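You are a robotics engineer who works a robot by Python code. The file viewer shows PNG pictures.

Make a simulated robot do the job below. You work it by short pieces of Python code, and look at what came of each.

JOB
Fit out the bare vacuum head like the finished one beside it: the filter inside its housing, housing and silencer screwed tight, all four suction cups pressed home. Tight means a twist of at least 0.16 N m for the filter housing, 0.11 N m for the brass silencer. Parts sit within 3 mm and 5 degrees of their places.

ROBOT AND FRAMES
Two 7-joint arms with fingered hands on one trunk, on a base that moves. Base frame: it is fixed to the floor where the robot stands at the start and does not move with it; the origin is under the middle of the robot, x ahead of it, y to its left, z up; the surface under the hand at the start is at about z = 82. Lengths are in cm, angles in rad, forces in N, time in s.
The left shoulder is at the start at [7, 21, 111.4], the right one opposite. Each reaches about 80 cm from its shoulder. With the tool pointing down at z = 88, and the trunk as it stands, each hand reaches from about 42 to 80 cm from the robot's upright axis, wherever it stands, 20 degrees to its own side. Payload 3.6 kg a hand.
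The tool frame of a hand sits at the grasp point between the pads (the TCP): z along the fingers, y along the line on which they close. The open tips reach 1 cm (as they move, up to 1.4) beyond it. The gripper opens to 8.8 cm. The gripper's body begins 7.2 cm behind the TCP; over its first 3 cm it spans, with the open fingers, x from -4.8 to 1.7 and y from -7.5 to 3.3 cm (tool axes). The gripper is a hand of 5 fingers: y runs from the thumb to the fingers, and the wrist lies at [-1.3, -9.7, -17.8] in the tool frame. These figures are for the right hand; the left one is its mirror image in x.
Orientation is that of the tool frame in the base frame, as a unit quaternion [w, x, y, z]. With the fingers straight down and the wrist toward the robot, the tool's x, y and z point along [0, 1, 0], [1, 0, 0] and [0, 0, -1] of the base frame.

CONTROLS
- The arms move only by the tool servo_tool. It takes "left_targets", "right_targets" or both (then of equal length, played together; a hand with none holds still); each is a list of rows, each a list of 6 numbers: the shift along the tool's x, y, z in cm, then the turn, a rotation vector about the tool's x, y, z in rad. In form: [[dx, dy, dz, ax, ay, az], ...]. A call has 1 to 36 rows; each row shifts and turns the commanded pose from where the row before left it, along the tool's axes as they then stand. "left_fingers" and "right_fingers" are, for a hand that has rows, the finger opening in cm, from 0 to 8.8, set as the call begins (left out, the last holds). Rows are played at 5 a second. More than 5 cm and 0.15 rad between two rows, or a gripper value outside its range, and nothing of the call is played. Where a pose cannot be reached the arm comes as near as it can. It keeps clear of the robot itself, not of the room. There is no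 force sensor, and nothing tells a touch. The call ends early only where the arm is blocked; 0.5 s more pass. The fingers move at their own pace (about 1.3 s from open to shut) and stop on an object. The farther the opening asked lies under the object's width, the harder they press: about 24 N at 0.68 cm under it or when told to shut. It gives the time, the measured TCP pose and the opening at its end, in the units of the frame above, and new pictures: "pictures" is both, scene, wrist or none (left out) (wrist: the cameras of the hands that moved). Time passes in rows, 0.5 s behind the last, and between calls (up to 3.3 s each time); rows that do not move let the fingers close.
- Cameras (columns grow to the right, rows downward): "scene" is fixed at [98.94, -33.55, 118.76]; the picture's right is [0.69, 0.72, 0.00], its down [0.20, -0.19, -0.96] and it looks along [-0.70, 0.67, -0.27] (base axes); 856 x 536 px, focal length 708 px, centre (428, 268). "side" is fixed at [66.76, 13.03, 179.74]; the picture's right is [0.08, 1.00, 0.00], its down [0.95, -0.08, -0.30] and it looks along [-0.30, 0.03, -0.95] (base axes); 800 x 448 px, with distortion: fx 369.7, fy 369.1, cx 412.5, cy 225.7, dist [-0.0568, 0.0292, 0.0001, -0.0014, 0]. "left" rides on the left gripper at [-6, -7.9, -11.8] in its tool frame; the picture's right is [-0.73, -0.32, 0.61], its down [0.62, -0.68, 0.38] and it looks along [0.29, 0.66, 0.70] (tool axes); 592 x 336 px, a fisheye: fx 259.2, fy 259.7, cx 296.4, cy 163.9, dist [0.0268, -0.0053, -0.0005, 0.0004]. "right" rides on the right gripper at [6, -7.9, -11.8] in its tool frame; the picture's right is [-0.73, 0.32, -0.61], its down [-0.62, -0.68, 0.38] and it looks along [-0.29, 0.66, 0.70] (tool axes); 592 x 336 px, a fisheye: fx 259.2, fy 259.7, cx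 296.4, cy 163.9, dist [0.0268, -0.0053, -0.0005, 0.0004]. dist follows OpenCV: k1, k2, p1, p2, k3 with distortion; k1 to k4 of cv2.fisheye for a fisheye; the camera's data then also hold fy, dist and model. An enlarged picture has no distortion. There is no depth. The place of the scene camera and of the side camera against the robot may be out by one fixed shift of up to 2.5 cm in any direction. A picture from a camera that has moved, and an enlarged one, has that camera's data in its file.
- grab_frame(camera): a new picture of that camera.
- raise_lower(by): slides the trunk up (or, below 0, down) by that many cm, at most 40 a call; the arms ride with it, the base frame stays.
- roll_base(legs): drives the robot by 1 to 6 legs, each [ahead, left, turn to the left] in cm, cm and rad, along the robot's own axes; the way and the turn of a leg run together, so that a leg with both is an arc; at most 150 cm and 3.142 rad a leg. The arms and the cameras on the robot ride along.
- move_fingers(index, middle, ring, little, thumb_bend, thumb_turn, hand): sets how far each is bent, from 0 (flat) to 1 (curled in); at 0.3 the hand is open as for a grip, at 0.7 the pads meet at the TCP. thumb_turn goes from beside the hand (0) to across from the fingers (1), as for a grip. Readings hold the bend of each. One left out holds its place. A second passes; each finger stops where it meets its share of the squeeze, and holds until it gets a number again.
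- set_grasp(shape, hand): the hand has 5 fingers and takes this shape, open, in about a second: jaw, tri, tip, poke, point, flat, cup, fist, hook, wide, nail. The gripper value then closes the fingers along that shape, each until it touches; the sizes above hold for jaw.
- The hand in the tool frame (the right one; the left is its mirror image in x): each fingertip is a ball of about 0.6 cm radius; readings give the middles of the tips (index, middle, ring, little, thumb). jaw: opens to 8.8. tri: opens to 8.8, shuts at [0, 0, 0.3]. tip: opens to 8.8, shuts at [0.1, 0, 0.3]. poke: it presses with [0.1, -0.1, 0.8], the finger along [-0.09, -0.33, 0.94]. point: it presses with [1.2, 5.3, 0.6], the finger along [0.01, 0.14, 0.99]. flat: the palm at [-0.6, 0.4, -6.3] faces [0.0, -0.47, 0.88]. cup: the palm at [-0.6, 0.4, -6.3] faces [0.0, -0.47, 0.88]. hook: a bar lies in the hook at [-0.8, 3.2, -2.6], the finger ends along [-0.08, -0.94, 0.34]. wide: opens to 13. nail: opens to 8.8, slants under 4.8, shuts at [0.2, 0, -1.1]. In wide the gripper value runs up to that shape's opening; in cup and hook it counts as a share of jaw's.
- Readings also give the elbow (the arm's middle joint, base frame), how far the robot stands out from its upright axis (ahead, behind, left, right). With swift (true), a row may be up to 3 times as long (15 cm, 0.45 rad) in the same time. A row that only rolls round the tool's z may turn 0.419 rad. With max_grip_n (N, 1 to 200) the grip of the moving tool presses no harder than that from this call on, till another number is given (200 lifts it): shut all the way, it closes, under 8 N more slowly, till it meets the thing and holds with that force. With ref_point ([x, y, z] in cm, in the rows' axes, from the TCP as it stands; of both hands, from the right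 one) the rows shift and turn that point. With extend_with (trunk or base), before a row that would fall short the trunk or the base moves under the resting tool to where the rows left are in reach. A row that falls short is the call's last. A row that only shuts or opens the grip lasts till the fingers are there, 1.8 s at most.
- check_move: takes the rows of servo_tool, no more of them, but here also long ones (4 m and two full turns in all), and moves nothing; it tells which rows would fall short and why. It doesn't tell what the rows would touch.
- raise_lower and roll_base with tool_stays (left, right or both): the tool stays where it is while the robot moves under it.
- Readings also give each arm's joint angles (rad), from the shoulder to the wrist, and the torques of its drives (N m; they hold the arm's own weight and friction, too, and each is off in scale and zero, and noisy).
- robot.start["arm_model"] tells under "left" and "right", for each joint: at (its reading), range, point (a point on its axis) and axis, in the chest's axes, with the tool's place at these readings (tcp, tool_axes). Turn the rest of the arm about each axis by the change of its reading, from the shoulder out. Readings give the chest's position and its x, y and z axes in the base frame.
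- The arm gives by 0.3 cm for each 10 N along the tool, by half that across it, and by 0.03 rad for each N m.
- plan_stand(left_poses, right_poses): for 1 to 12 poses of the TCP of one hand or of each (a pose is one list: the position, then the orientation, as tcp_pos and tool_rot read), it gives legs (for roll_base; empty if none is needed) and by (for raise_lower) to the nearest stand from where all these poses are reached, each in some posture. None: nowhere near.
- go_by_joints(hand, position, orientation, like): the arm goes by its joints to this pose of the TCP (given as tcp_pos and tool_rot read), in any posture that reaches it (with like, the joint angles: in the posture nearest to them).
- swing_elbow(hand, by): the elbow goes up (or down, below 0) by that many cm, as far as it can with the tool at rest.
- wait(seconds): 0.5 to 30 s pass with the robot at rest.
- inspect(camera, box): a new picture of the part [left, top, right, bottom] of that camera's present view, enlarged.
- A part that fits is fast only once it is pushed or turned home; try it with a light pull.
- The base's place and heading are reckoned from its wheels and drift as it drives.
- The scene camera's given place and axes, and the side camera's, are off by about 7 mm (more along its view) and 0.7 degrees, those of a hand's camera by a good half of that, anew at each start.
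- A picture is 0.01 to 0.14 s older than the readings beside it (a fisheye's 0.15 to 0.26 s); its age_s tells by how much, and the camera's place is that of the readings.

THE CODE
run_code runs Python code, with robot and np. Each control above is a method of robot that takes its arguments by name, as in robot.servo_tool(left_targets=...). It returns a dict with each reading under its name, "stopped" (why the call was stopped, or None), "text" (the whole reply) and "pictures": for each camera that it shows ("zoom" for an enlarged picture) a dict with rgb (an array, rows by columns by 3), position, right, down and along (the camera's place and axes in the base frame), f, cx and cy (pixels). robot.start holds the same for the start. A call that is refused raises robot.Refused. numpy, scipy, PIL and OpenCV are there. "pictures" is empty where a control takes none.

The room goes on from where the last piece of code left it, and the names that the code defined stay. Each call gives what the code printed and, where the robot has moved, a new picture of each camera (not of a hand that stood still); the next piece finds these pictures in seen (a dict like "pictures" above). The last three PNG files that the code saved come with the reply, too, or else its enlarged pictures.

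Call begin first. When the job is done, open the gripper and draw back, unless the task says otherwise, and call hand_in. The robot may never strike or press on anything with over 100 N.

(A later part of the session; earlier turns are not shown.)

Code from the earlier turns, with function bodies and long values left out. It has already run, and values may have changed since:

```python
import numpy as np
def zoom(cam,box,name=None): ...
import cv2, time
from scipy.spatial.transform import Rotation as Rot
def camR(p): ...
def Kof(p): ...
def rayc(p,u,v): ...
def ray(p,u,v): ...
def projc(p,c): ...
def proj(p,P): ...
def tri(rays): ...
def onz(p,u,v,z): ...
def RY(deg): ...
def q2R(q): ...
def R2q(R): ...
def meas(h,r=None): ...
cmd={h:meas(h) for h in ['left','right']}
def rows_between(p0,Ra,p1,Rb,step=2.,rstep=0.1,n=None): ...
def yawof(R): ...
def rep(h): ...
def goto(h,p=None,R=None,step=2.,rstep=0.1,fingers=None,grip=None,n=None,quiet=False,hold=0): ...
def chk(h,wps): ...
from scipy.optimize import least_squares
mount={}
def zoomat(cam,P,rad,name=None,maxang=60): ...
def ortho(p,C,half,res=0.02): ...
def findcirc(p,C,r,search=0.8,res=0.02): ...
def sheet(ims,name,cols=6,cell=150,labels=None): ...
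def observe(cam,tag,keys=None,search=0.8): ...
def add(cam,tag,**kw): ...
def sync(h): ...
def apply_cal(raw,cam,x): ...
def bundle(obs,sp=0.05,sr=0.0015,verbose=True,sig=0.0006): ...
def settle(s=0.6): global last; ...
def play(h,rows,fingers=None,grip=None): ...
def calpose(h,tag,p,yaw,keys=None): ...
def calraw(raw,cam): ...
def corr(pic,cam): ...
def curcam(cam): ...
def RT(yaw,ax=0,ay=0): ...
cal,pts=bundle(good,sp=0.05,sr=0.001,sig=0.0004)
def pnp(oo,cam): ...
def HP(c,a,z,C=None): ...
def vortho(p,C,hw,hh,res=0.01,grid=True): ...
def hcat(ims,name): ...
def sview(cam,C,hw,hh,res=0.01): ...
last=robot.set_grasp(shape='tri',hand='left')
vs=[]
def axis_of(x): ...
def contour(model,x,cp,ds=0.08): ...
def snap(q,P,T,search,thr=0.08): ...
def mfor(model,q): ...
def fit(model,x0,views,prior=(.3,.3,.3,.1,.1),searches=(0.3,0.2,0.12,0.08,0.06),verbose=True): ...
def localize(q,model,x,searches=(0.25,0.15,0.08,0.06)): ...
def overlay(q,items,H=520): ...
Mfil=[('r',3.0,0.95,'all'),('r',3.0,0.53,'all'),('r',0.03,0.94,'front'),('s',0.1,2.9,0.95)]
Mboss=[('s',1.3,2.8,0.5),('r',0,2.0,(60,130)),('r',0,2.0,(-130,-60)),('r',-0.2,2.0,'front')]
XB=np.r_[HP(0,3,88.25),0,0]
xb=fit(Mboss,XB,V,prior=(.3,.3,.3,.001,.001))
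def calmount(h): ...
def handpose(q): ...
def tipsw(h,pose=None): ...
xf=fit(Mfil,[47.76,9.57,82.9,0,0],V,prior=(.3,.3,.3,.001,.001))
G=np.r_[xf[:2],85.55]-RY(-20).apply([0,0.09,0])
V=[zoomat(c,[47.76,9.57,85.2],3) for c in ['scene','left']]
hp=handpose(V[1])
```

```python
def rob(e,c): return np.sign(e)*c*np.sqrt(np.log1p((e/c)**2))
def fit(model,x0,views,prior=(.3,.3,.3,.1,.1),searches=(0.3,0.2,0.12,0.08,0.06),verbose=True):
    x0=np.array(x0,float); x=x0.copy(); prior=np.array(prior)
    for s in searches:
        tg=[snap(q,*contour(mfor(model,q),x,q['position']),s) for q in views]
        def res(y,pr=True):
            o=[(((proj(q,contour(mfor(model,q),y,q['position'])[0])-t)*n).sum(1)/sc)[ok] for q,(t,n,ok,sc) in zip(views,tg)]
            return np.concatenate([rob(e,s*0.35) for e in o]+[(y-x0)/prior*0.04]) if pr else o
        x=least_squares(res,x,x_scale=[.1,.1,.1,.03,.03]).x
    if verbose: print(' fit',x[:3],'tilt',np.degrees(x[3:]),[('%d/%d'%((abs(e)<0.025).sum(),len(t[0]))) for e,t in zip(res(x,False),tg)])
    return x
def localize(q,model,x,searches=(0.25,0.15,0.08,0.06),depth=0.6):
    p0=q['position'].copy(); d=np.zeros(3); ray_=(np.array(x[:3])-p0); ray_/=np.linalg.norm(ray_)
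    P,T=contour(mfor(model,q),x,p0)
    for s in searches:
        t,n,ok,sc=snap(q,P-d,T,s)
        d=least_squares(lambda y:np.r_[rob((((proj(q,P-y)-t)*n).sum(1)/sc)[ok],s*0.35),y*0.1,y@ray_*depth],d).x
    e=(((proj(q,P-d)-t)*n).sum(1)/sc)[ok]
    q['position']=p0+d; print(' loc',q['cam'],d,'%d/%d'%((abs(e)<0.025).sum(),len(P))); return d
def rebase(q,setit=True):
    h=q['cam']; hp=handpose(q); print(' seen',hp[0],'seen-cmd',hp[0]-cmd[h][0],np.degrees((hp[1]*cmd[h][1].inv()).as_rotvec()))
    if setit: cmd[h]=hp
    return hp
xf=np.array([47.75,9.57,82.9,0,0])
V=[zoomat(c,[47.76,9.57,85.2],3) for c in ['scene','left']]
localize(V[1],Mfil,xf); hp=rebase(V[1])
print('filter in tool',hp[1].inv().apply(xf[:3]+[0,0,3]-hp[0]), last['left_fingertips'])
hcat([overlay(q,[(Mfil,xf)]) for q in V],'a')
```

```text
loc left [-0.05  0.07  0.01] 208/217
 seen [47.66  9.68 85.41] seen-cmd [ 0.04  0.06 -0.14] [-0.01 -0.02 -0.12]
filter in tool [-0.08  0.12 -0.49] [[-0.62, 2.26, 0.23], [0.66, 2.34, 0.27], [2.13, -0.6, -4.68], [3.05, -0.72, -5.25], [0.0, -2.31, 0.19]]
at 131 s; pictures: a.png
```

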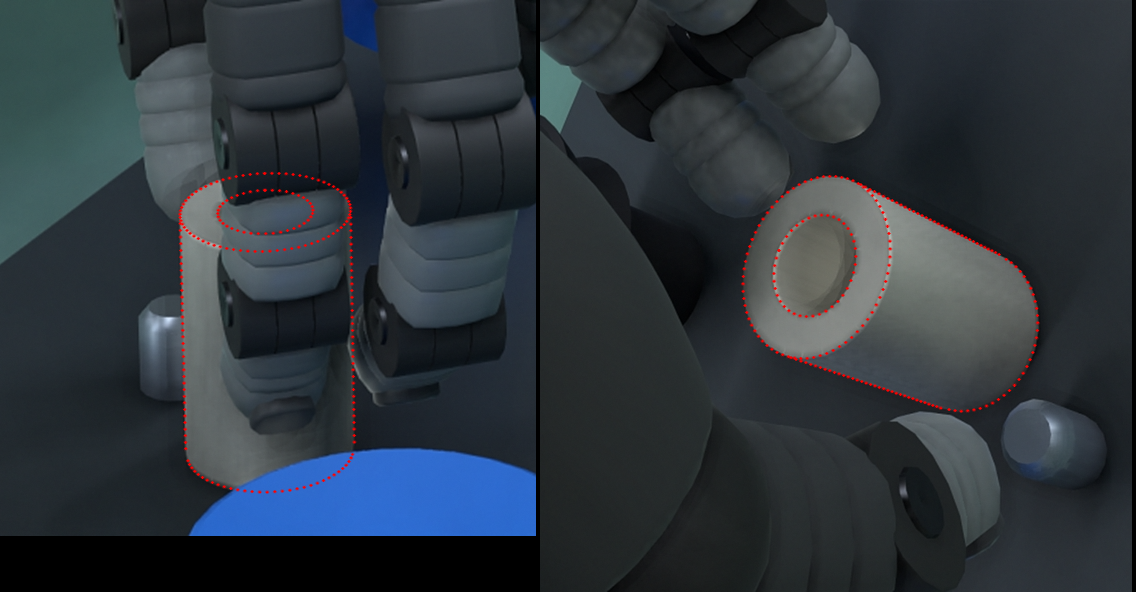

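```python
goto('left',cmd['left'][0]+RY(-20).apply([-0.06,0.02,0]),RY(-20))
goto('left',fingers=0,grip=7,hold=5); settle()
print(last['left_width'],last['left_fingertips'])
V=[zoomat(c,[47.76,9.57,85.2],3) for c in ['scene','left']]
x1=fit(Mfil,xf,V[1:]); a=[overlay(q,[(Mfil,x1)]) for q in V]
goto('left',cmd['left'][0]+[0,0,4],step=0.8); settle()
print(last['left_width'],last['left_fingertips'])
V=[zoomat(c,cmd['left'][0]+[0,0,-0.7],3) for c in ['scene','left']]
x2=fit(Mfil,x1+[0,0,4,0,0],V); hcat(a,'a'); hcat([overlay(q,[(Mfil,x2)]) for q in V],'b')
```

```text
left t 131.8 pos [47.5   9.54 85.27] err [-0.16 -0.08 -0.14] yaw -19.5 rerr(deg) [-0.16  0.03  0.46] w 3.36 stop None
left t 134.2 pos [47.64  9.57 85.43] err [-0.02 -0.05  0.02] yaw -19.5 rerr(deg) [-0.16  0.03  0.46] w 1.18 stop None
1.18 [[-0.78, 0.9, 0.24], [0.76, 0.99, 0.33], [2.11, -0.52, -5.47], [3.1, -0.49, -5.89], [0.05, -1.46, 0.24]]
 fit [47.67  9.63 83.  ] tilt [ 0.17 -0.74] ['158/217']
left t 136.4 pos [47.6   9.76 89.34] err [-0.06  0.14 -0.07] yaw -19.5 rerr(deg) [-0.16  0.03  0.46] w 1.18 stop None
1.23 [[-0.78, 0.9, 0.24], [0.76, 0.99, 0.33], [2.1, -0.41, -5.55], [3.1, -0.49, -5.89], [-0.05, -1.39, 0.12]]
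 fit [47.74  9.59 86.88] tilt [-1.93 -1.6 ] ['78/217', '121/217']
at 137 s; pictures: scene, left, side, a.png, b.png
```

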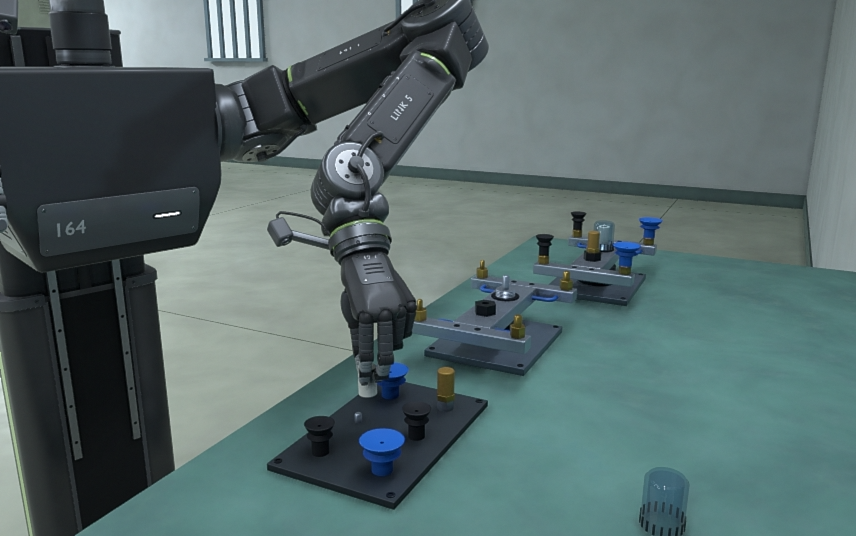

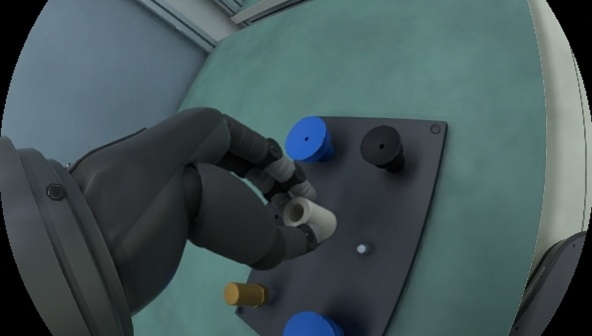

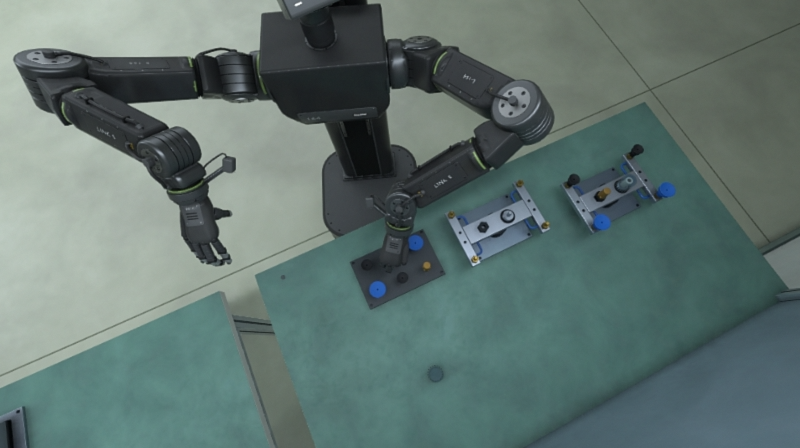

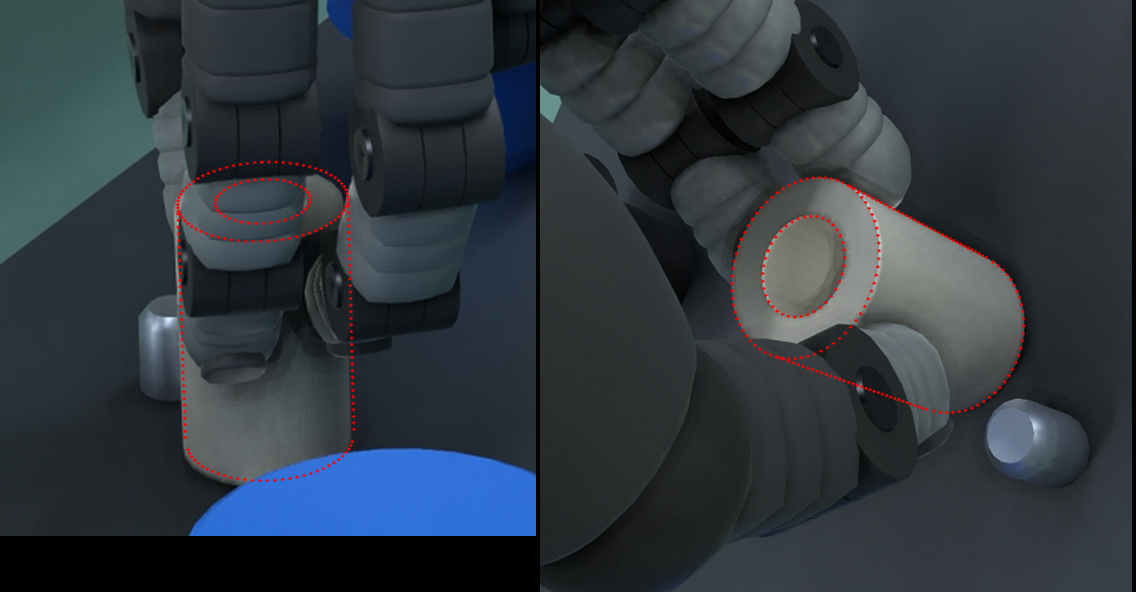

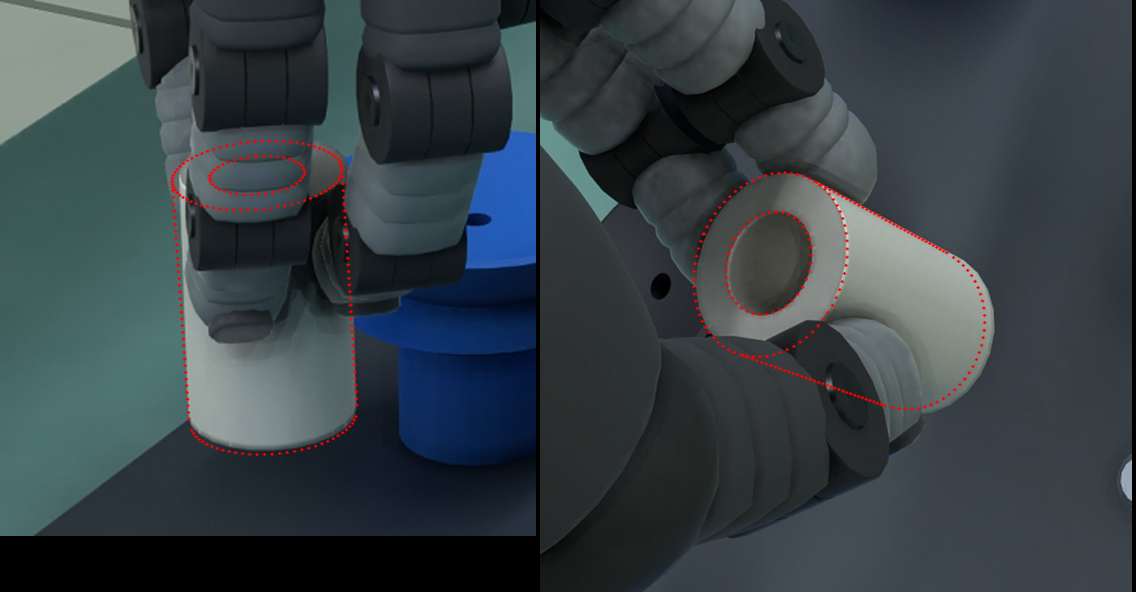

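```python
def score(model,x,views):
    s=0
    for q in views:
        P,T=contour(mfor(model,q),x,q['position']); t,n,ok,sc=snap(q,P,T,0.06)
        e=((proj(q,P)-t)*n).sum(1)/sc; s+=(np.exp(-(e/0.025)**2/2)*ok).sum()
    return s
def mfit(model,x0,views,n=12,spread=(.15,.15,.15,.06,.06),prior=(.3,.3,.3,.1,.1),zc=1.5,seed=0):
    rng=np.random.default_rng(seed); best=[]
    for i in range(n):
        d=rng.normal(size=5)*spread*(i>0); d[:2]-=d[3:]*zc
        x=fit(model,np.array(x0)+d,views,prior=prior,verbose=False); best.append((score(model,x,views),x))
    best.sort(key=lambda b:-b[0])
    for s,x in best[:3]: print('  cand %.0f'%s,x[:3],np.degrees(x[3:]))
    return fit(model,best[0][1],views,prior=prior,searches=(0.08,0.06,0.05))
def to_hand(x,pose): p,R=pose; return R.inv().apply(x[:3]-p),R.inv().apply(axis_of(x))
def from_hand(ih,pose): p,R=pose; a=R.apply(ih[1]); return np.r_[p+R.apply(ih[0]),a[:2]/a[2]]
def upright(R,a_tool):
    a=R.apply(a_tool); v=np.cross(a,[0,0,1]); s=np.linalg.norm(v)
    return Rot.from_rotvec(v/max(s,1e-9)*np.arcsin(s))*R
def place(ih,B,yaw):
    R=upright(RY(yaw),ih[1]); return np.array(B,float)-R.apply(ih[0]),R
Mfil=[('r',3.0,0.90,'front'),('r',2.97,0.93,'back'),('r',3.0,0.53,'all'),('r',0.03,0.93,'front'),('s',0.1,2.9,0.95)]
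x2=mfit(Mfil,x2,V); ih=to_hand(x2,handpose(V[1])); print(ih)
XB=np.array([39.11,41.36,88.3,0,0])
goto('left',cmd['left'][0]+[0,0,7.5],step=1.5,quiet=True)
goto('left',*place(ih,[39.11,41.36,94.3],5),step=1.5,quiet=True)
goto('left',*place(ih,[39.11,41.36,92.3],5),step=0.7); settle()
def look(C,rad,cams=('scene','left')): return [zoomat(c,C,rad) for c in cams]
V=look([39.11,41.36,91.6],4.4)
for q in V: localize(q,Mboss,XB)
hp=rebase(V[1]); x3=mfit(Mfil,from_hand(ih,hp),V); print(to_hand(x3,hp))
hcat([overlay(q,[(Mfil,x3),(Mboss,XB)]) for q in V],'a')
```

```text
cand 203 [47.76  9.59 86.88] [-2.38 -1.68]
  cand 203 [47.76  9.59 86.88] [-2.35 -1.64]
  cand 203 [47.77  9.58 86.87] [-2.3  -1.35]
 fit [47.77  9.58 86.87] tilt [-2.42 -1.48] ['75/206', '115/206']
(array([0.05, 0.13, 2.5 ]), array([-0.04, -0.03, -1.  ]))
left t 145.0 pos [38.74 41.46 94.59] err [-0.32  0.06 -0.21] yaw 5.1 rerr(deg) [-0.54  0.06  0.2 ] w 1.06 stop None
 loc scene [ 0.02 -0.02 -0.03] 116/165
 loc left [-0.08  0.03  0.07] 141/165
 seen [38.8  41.43 94.64] seen-cmd [-0.26  0.02 -0.16] [-0.45  0.23  0.27]
  cand 246 [38.67 41.39 92.07] [4.93 2.41]
  cand 246 [38.67 41.39 92.07] [4.98 2.32]
  cand 246 [38.67 41.39 92.07] [4.98 2.3 ]
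 fit [38.67 41.39 92.07] tilt [4.93 2.44] ['135/206', '115/206']
(array([ 0.1 , -0.04,  2.57]), array([-0.01,  0.05, -1.  ]))
at 146 s; pictures: scene, left, side, a.png
```

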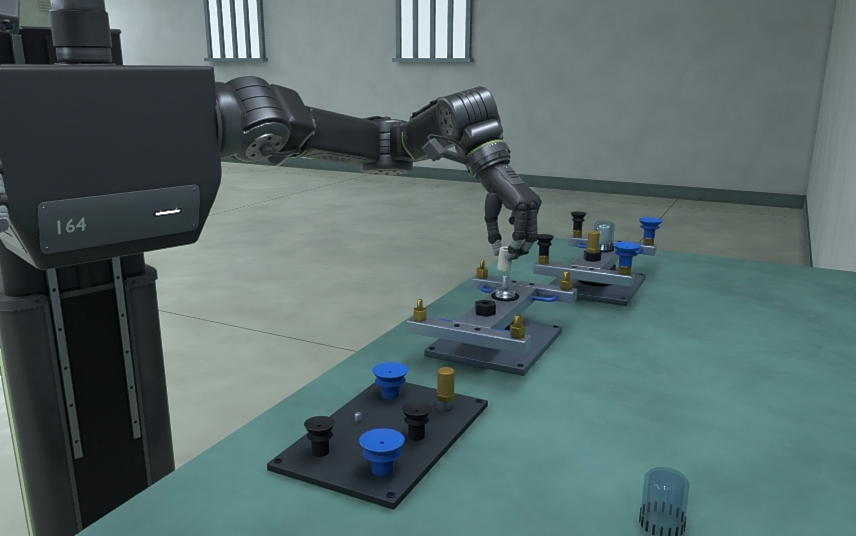

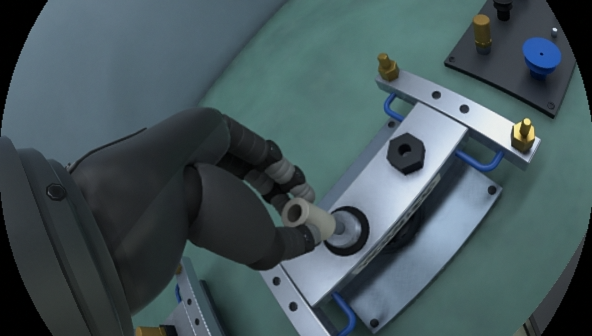

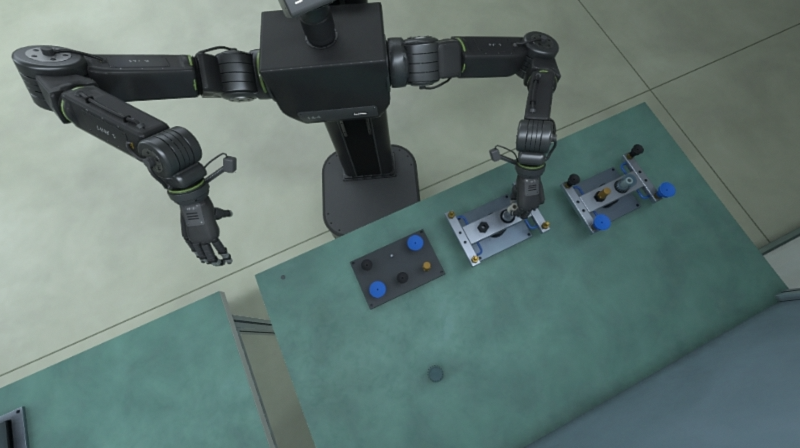

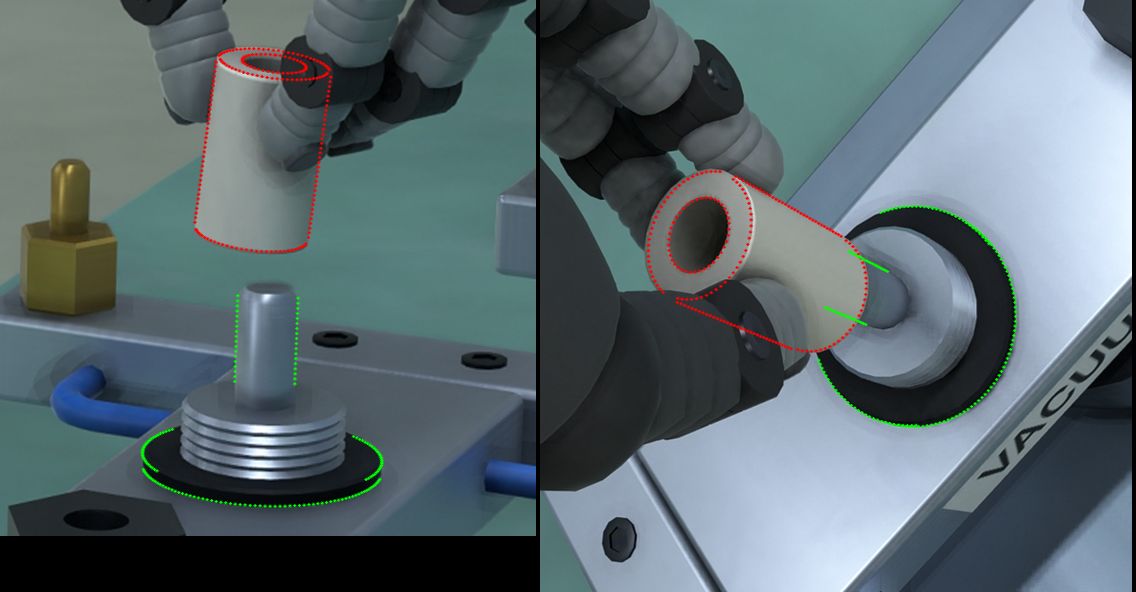

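```python
print(last['left_width'],last['left_fingertips'],last['left_bend'])
ih=to_hand(x3,hp)
def align(model,tmodel,XT,B,yaw,rad=4.0,zc=None,name='a',step=0.5,n=6,move=True,dz=1.0):
    global ih,V,hp,xx
    if move: goto('left',*place(ih,B,yaw),step=step,rstep=0.05); settle()
    V=look([XT[0],XT[1],zc if zc else B[2]],rad)
    for q in V: localize(q,tmodel,XT)
    hp=rebase(V[1]); xx=mfit(model,from_hand(ih,hp),V,n=n,spread=(.08,.08,.08,.03,.03)); ih=to_hand(xx,hp)
    print(' off',xx[:2]-XT[:2],'z %.2f'%xx[2],'ih',ih[0],np.degrees(ih[1][:2]),last['left_width'],last['left_fingertips'][:2],last['left_fingertips'][4])
    hcat([overlay(q,[(model,xx),(tmodel,XT)]) for q in V],name)
align(Mfil,Mboss,XB,[39.11,41.36,91.8],5,zc=91.5)
```

```text
1.05 [[-0.75, 1.0, 0.37], [0.85, 0.96, 0.41], [2.1, -0.41, -5.55], [3.1, -0.49, -5.89], [0.06, -1.35, 0.14]] [0.66, 0.66, 1.0, 1.0, 0.63, 1.0]
left t 146.6 pos [39.03 41.33 94.3 ] err [ 0.01  0.04 -0.07] yaw 5.1 rerr(deg) [ 0.15 -0.32  0.11] w 1.0 stop None
 loc scene [ 0.03 -0.02 -0.03] 116/165
 loc left [-0.17 -0.04  0.01] 145/165
 seen [39.   41.26 94.29] seen-cmd [-0.02 -0.03 -0.08] [ 0.16 -0.33  0.15]
  cand 252 [39.14 41.32 91.7 ] [-1.02 -0.09]
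  cand 252 [39.13 41.33 91.71] [-0.89 -0.35]
  cand 250 [39.14 41.32 91.69] [-0.93  0.03]
 fit [39.14 41.32 91.7 ] tilt [-1.02 -0.04] ['138/206', '131/206']
 off [ 0.03 -0.04] z 91.70 ih [ 0.07 -0.01  2.59] [-0.57  2.37] 1.0 [[-0.75, 1.0, 0.37], [0.85, 0.96, 0.41]] [-0.09, -1.36, 0.2]
at 147 s; pictures: scene, left, side, a.png
```

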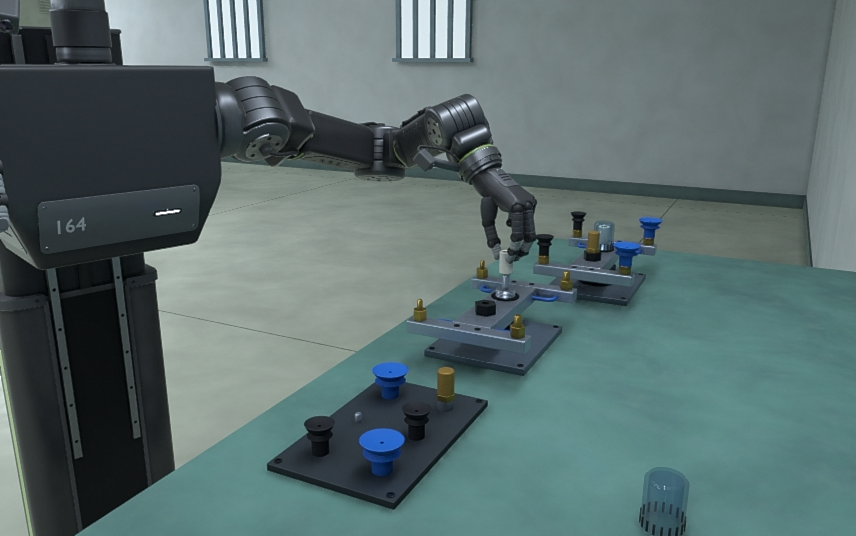

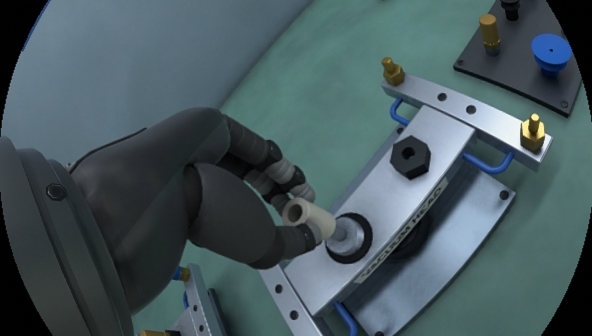

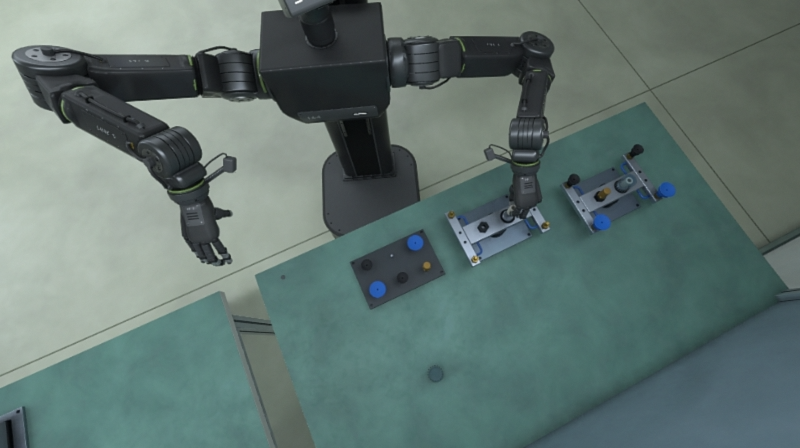

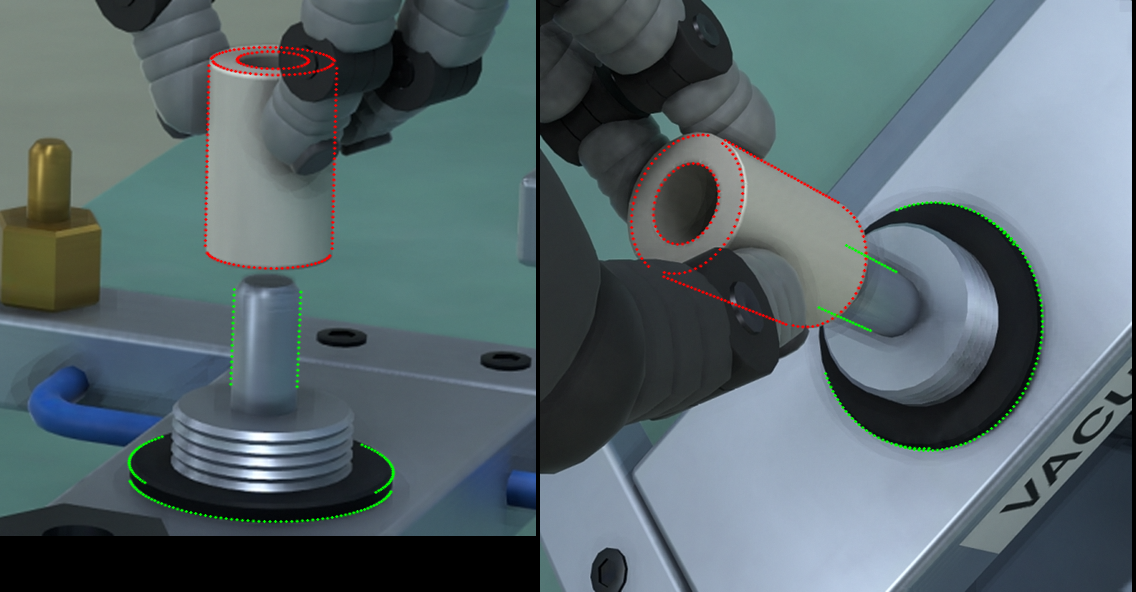

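```python
align(Mfil,Mboss,XB,[39.11,41.36,90.6],5,zc=91.0,step=0.25)
```

```text
left t 148.5 pos [39.13 41.11 93.37] err [ 0.11 -0.19  0.18] yaw 5.0 rerr(deg) [ 0.07 -0.12  0.03] w 1.0 stop None
 loc scene [ 0.03 -0.02 -0.02] 100/165
 loc left [-0.17 -0.06 -0.02] 125/165
 seen [39.06 41.21 93.27] seen-cmd [ 0.04 -0.1   0.08] [ 0.02 -0.16  0.06]
  cand 254 [39.12 41.33 90.68] [ 0.61 -1.44]
  cand 253 [39.12 41.32 90.68] [ 0.6  -1.42]
  cand 253 [39.12 41.32 90.68] [ 0.58 -1.42]
 fit [39.13 41.32 90.68] tilt [ 0.54 -1.31] ['128/206', '131/206']
 off [ 0.02 -0.04] z 90.68 ih [ 0.13 -0.04  2.59] [-1.92  2.96] 1.0 [[-0.75, 1.0, 0.37], [0.85, 0.96, 0.41]] [-0.09, -1.36, 0.2]
at 149 s; pictures: scene, left, side, a.png
```

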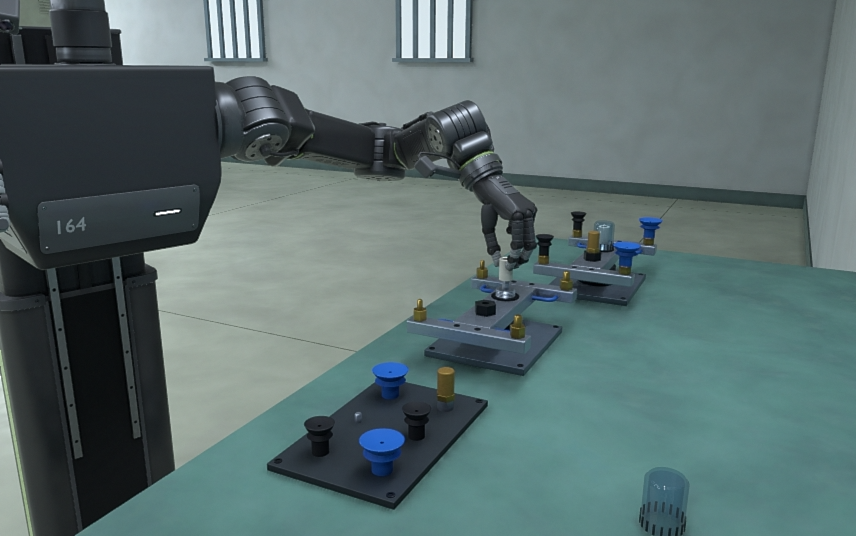

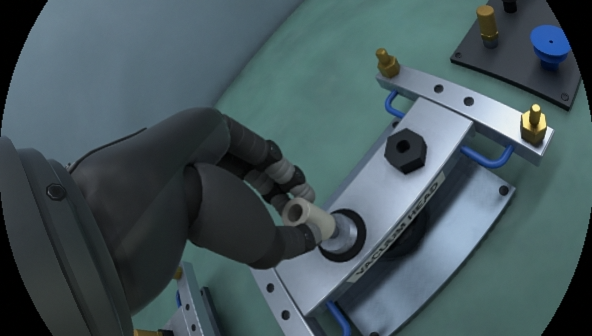

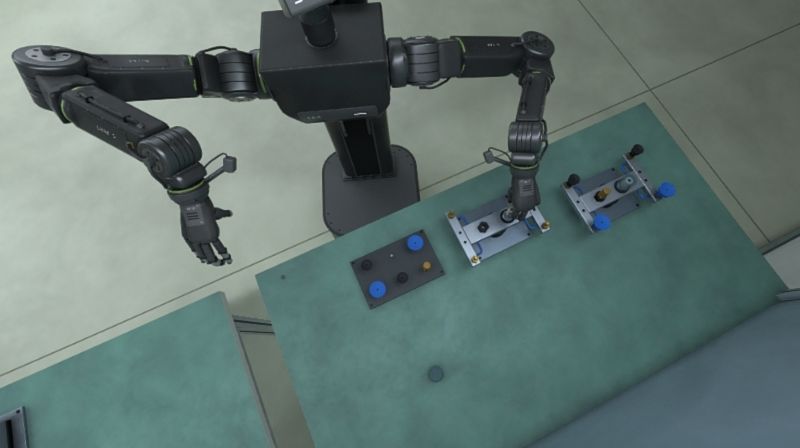

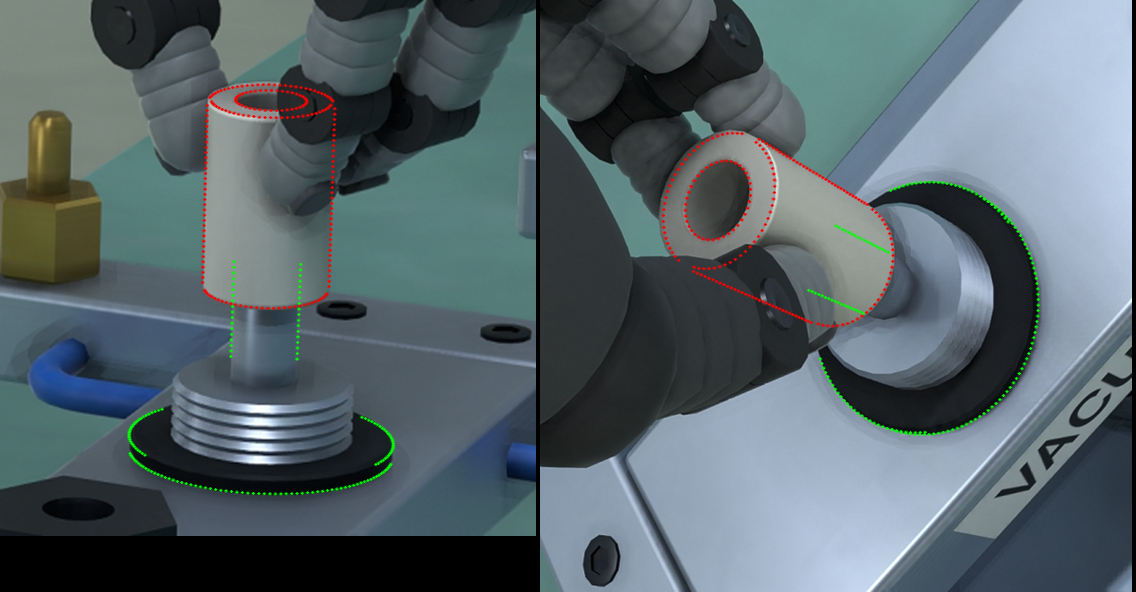

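```python
Mgas=Mboss[1:]
goto('left',cmd['left'][0]+[-0.01,0.07,-1.45],step=0.25); settle()
align(Mfil,Mgas,XB,[39.11,41.36,89.3],5,zc=90.5,move=False)
```

```text
left t 150.6 pos [39.15 41.27 91.78] err [ 0.1  -0.01 -0.04] yaw 5.0 rerr(deg) [-0.03 -0.04 -0.03] w 1.01 stop None
 loc scene [ 0.02 -0.03 -0.02] 80/129
 loc left [-0.06 -0.02 -0.02] 115/129
 seen [39.06 41.32 91.81] seen-cmd [ 0.01  0.04 -0.01] [ 0.03 -0.11  0.05]
  cand 255 [39.16 41.37 89.27] [-0.18 -0.23]
  cand 255 [39.15 41.38 89.28] [-0.12 -0.37]
  cand 255 [39.15 41.38 89.28] [-0.11 -0.38]
 fit [39.16 41.38 89.28] tilt [-0.23 -0.35] ['134/206', '141/206']
 off [0.05 0.02] z 89.28 ih [ 0.08 -0.01  2.54] [-0.88  2.39] 1.04 [[-0.75, 1.0, 0.37], [0.85, 0.96, 0.41]] [0.0, -1.41, 0.21]
at 151 s; pictures: scene, left, side, a.png
```

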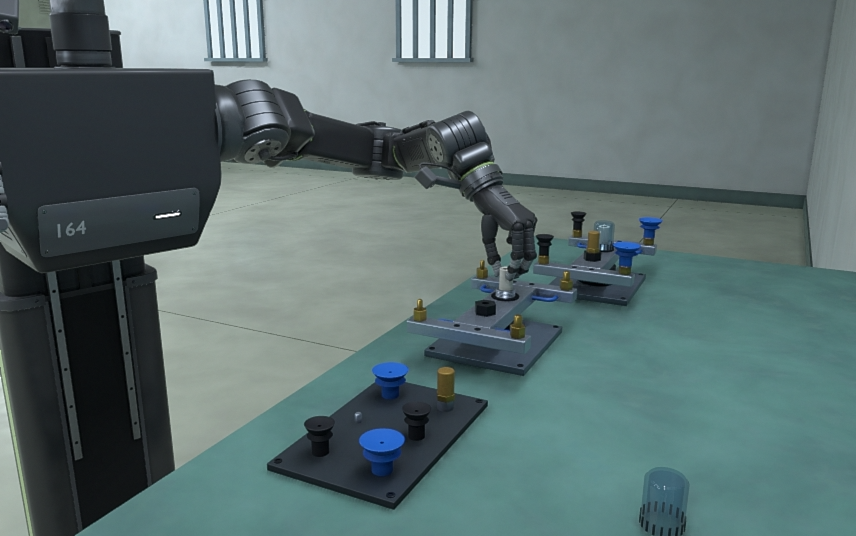

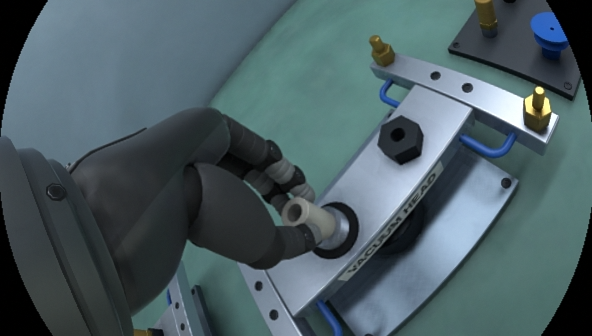

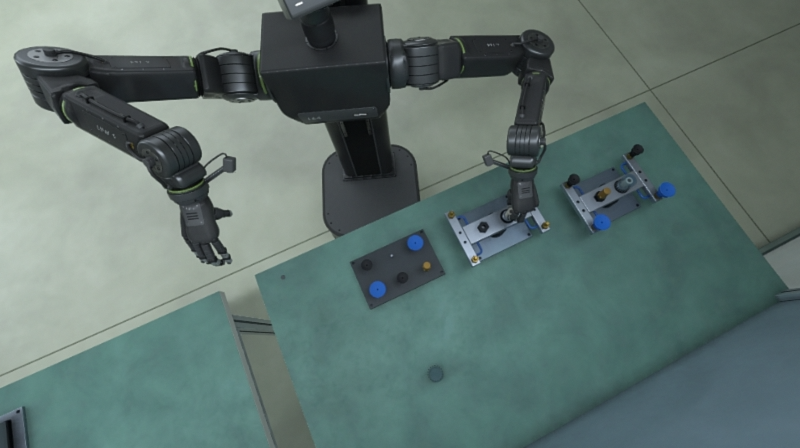

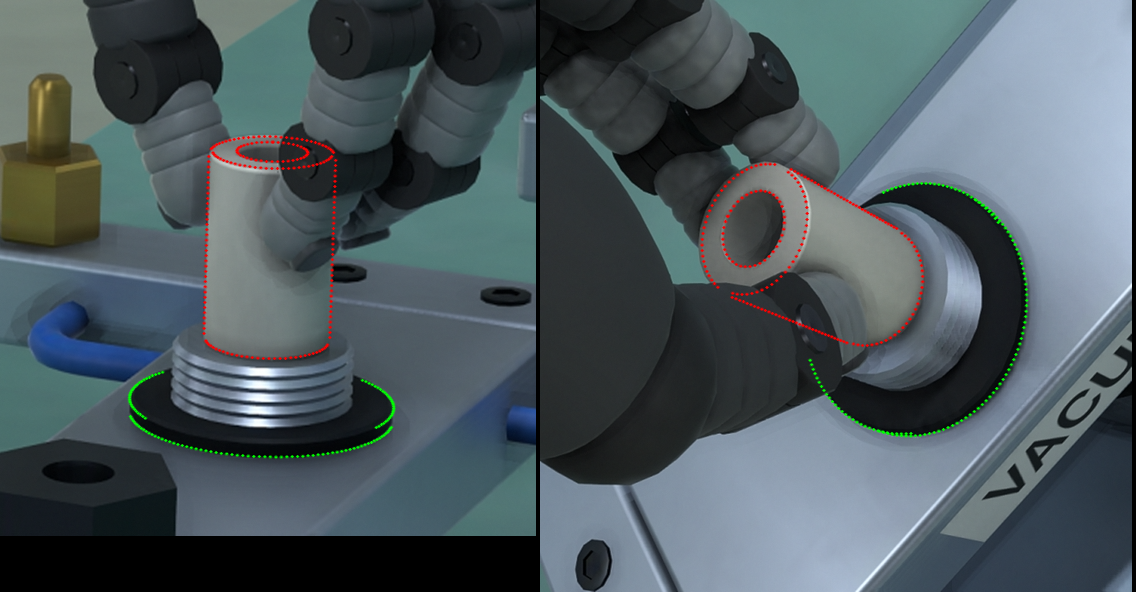

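```python
goto('left',cmd['left'][0]+[0,0,-0.2],step=0.1,hold=2)
goto('left',fingers=3.5,hold=4)
goto('left',cmd['left'][0]+[0,0,9],RY(5),step=1.5); settle()
V=look([39.11,41.36,90.5],3.5)
for q in V: localize(q,Mgas,XB)
rebase(V[1]); x=fit(Mfil,[39.11,41.36,89.3,0,0],V); hcat([overlay(q,[(Mfil,x),(Mgas,XB)]) for q in V],'a')
S0=robot.start['pictures']
Ph,e=tri([ray(calraw(S0['scene'],'scene'),665,478),ray(calraw(S0['side'],'side'),435,374)]); print(Ph,e)
Mh=[('s',1.0,4.3,1.8),('r',4.5,1.8,(70,110)),('r',4.5,1.8,(-110,-70)),('r',4.9,1.45,(130,230))]
qs=zoomat('scene',[Ph[0],Ph[1],84.7],3.5); qd=zoomat('side',[Ph[0],Ph[1],84.7],3.5)
hcat([vortho(qs,[Ph[0],Ph[1],84.9],2.6,3.2,0.012),cv2.resize(ortho(qd,[Ph[0],Ph[1],82.5],2.6,0.01),(520,520))],'b')
for h,yaws in [('left',[-40,-20,0,20]),]:
    for y in yaws: print(y,chk(h,[([Ph[0],Ph[1],100],RY(y)),([Ph[0],Ph[1],85],RY(y))])['text'].split('\n')[0])
```

```text
left t 152.0 pos [39.12 41.42 91.7 ] err [0.06 0.1  0.09] yaw 5.2 rerr(deg) [-0.06 -0.09  0.08] w 1.04 stop None
left t 154.2 pos [39.03 41.24 91.32] err [-0.03 -0.08 -0.29] yaw 5.1 rerr(deg) [ 0.02 -0.   -0.  ] w 3.47 stop None
left t 155.9 pos [ 39.12  41.31 100.69] err [ 0.06 -0.01  0.08] yaw 4.8 rerr(deg) [ 0.06  0.41 -0.22] w 3.47 stop None
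 loc scene [ 0.02 -0.03 -0.02] 82/129
 loc left [-0.01 -0.01  0.05] 122/129
 seen [ 39.22  41.25 100.64] seen-cmd [ 0.16 -0.06  0.03] [ 0.09  0.38 -0.1 ]
 fit [39.14 41.37 89.28] tilt [ 0.44 -0.41] ['159/206', '155/206']
[76.34 17.88 86.76] [0.03, 0.03]
-40 left hand would fall short: row 1, 2 (row 1: joint 1, 2 at its end (1 is at the shoulder); short by 9.1 cm and 0.157 rad; no clear posture reaches the last pose from here; it does with the base 10.0 cm ahead and 0.0 to the left; with extend_with the robot looks for a place from which the rows are in reach)
-20 left hand would fall short: row 1, 2 (row 1: joint 1, 2 at its end (1 is at the shoulder); short by 8.5 cm and 0.087 rad; no clear posture reaches the last pose from here; it does with the base 10.0 cm ahead and 0.0 to the left; it does with the tool turned by [0.227, -0.471, 0.0] rad about the base axes; with extend_with the robot looks for a place from which the rows are in reach)
0 left hand would fall short: row 1, 2 (row 1: joint 1, 2 at its end (1 is at the shoulder); short by 8.9 cm and 0.017 rad; another posture of the arm reaches the last pose; with extend_with the robot looks for a place from which the rows are in reach)
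20 left hand would fall short: row 1, 2 (row 1: joint 1, 2 at its end (1 is at the shoulder); short by 10.2 cm and 0.052 rad; the last pose is in reach with the trunk moved by -5.0 cm; with extend_with the robot looks for a place from which the rows are in reach)
at 156 s; pictures: scene, left, side, a.png, b.png
```

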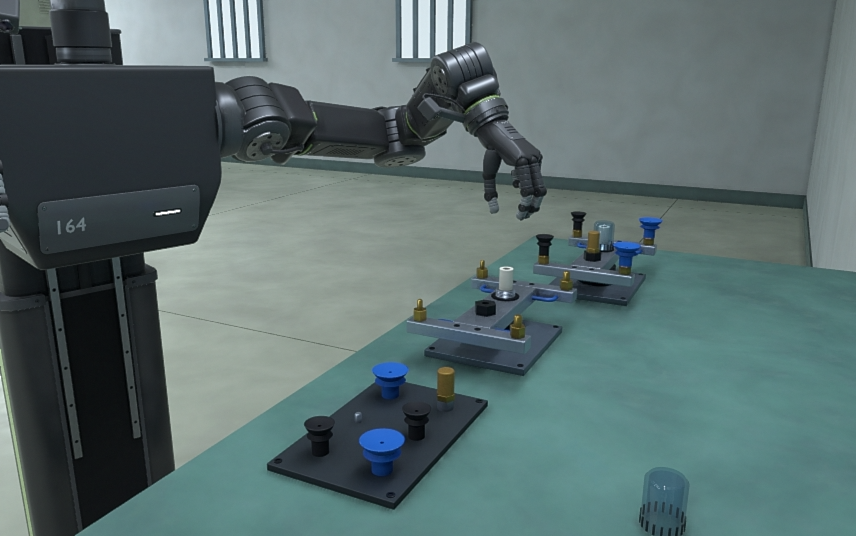

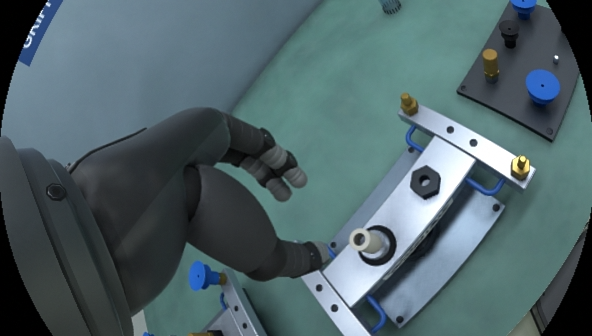

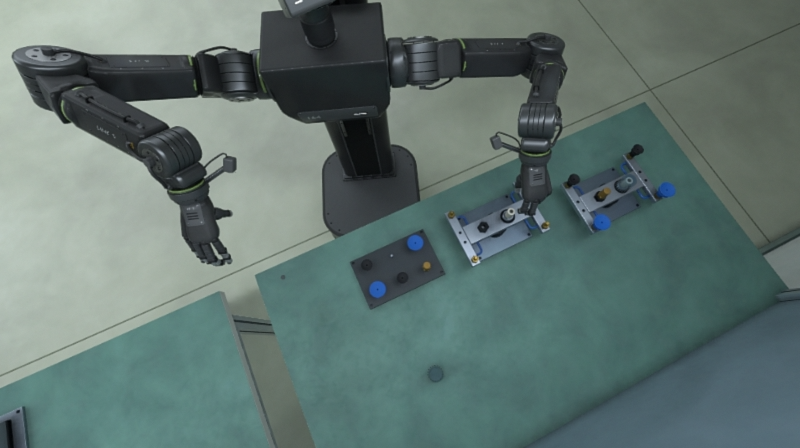

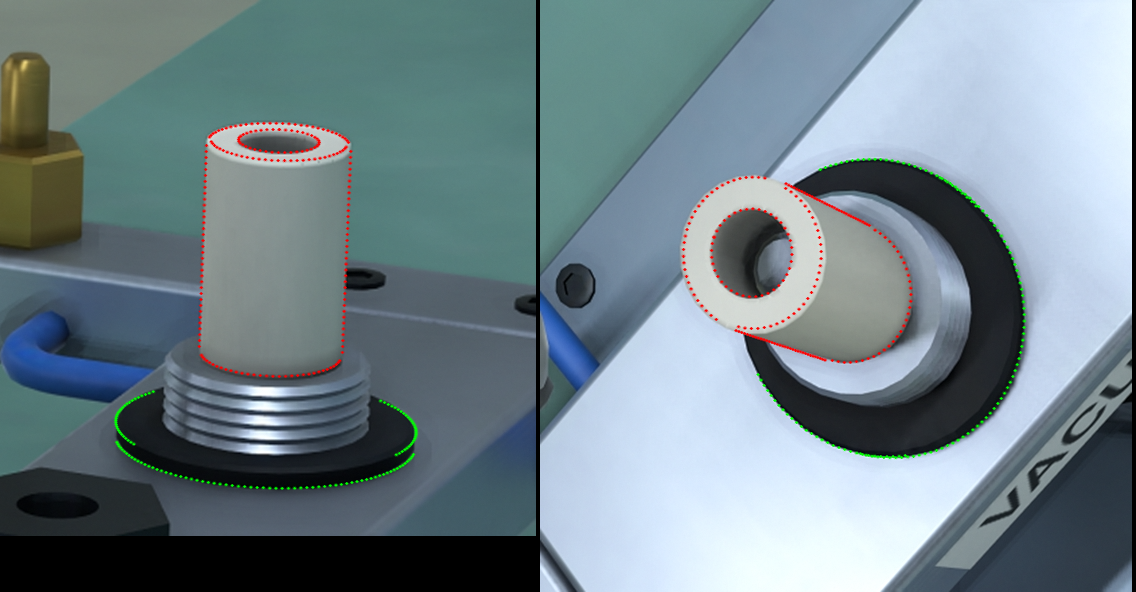

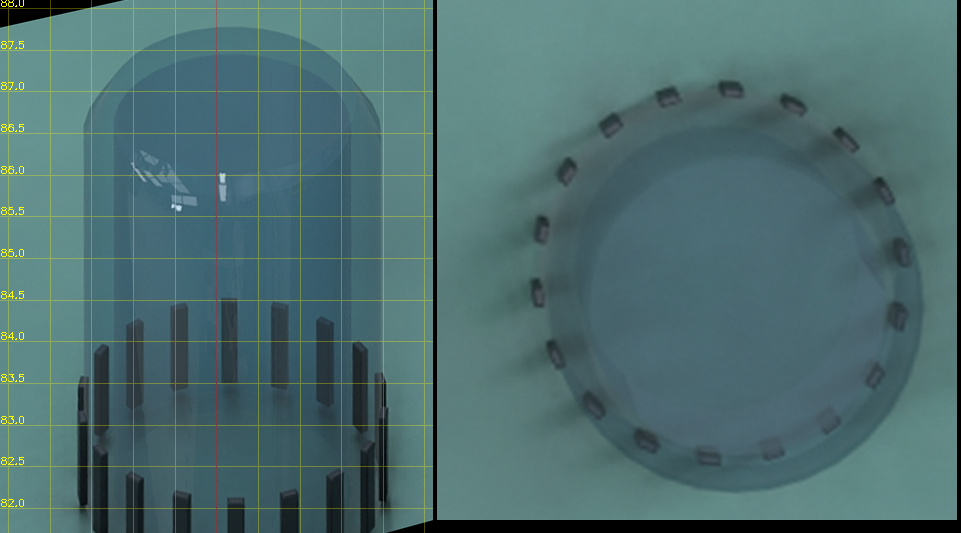

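```python
print(last['left_joint angles'],last['left_elbow'],last['chest position'])
last=robot.swing_elbow(hand='left',by=15); rep('left')
print(last['left_joint angles'],last['left_elbow'],last['chest position'])
Ph=np.array([76.46,18.11,82.1])
for y in [-20,0,10]: print(y,chk('left',[([56,24,100],RY(y)),([Ph[0],Ph[1],93],RY(y)),([Ph[0],Ph[1],85],RY(y))])['text'].split('\n')[0])
```

```text
[-0.759, 1.312, 1.136, 2.248, 1.316, -1.414, 0.522] [4.13, 51.21, 107.27] [0.09, 0.02, 111.77]
left t 157.6 pos [ 39.13  41.32 100.67] err [-0.09  0.07  0.03] yaw 4.8 rerr(deg) [-0.02  0.02 -0.12] w 3.47 stop None
[-1.143, 1.339, 1.459, 2.248, 1.356, -1.316, 0.546] [3.36, 51.7, 109.63] [0.1, 0.02, 111.66]
-20 left hand would fall short: row 2, 3 (row 2: joint 1, 2 at its end (1 is at the shoulder); short by 9.7 cm and 0.0 rad; no clear posture reaches the last pose from here; it does with the base 10.0 cm ahead and 0.0 to the left; it does with the tool turned by [0.227, -0.471, 0.0] rad about the base axes; with extend_with the robot looks for a place from which the rows are in reach)
0 left hand would fall short: row 2, 3 (row 2: joint 1, 2 at its end (1 is at the shoulder); short by 10.1 cm and 0.0 rad; another posture of the arm reaches the last pose; with extend_with the robot looks for a place from which the rows are in reach)
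10 left hand would fall short: row 2, 3 (row 2: joint 1, 2 at its end (1 is at the shoulder); short by 11.0 cm and 0.0 rad; another posture of the arm reaches the last pose; with extend_with the robot looks for a place from which the rows are in reach)
at 158 s; pictures: scene, side
```

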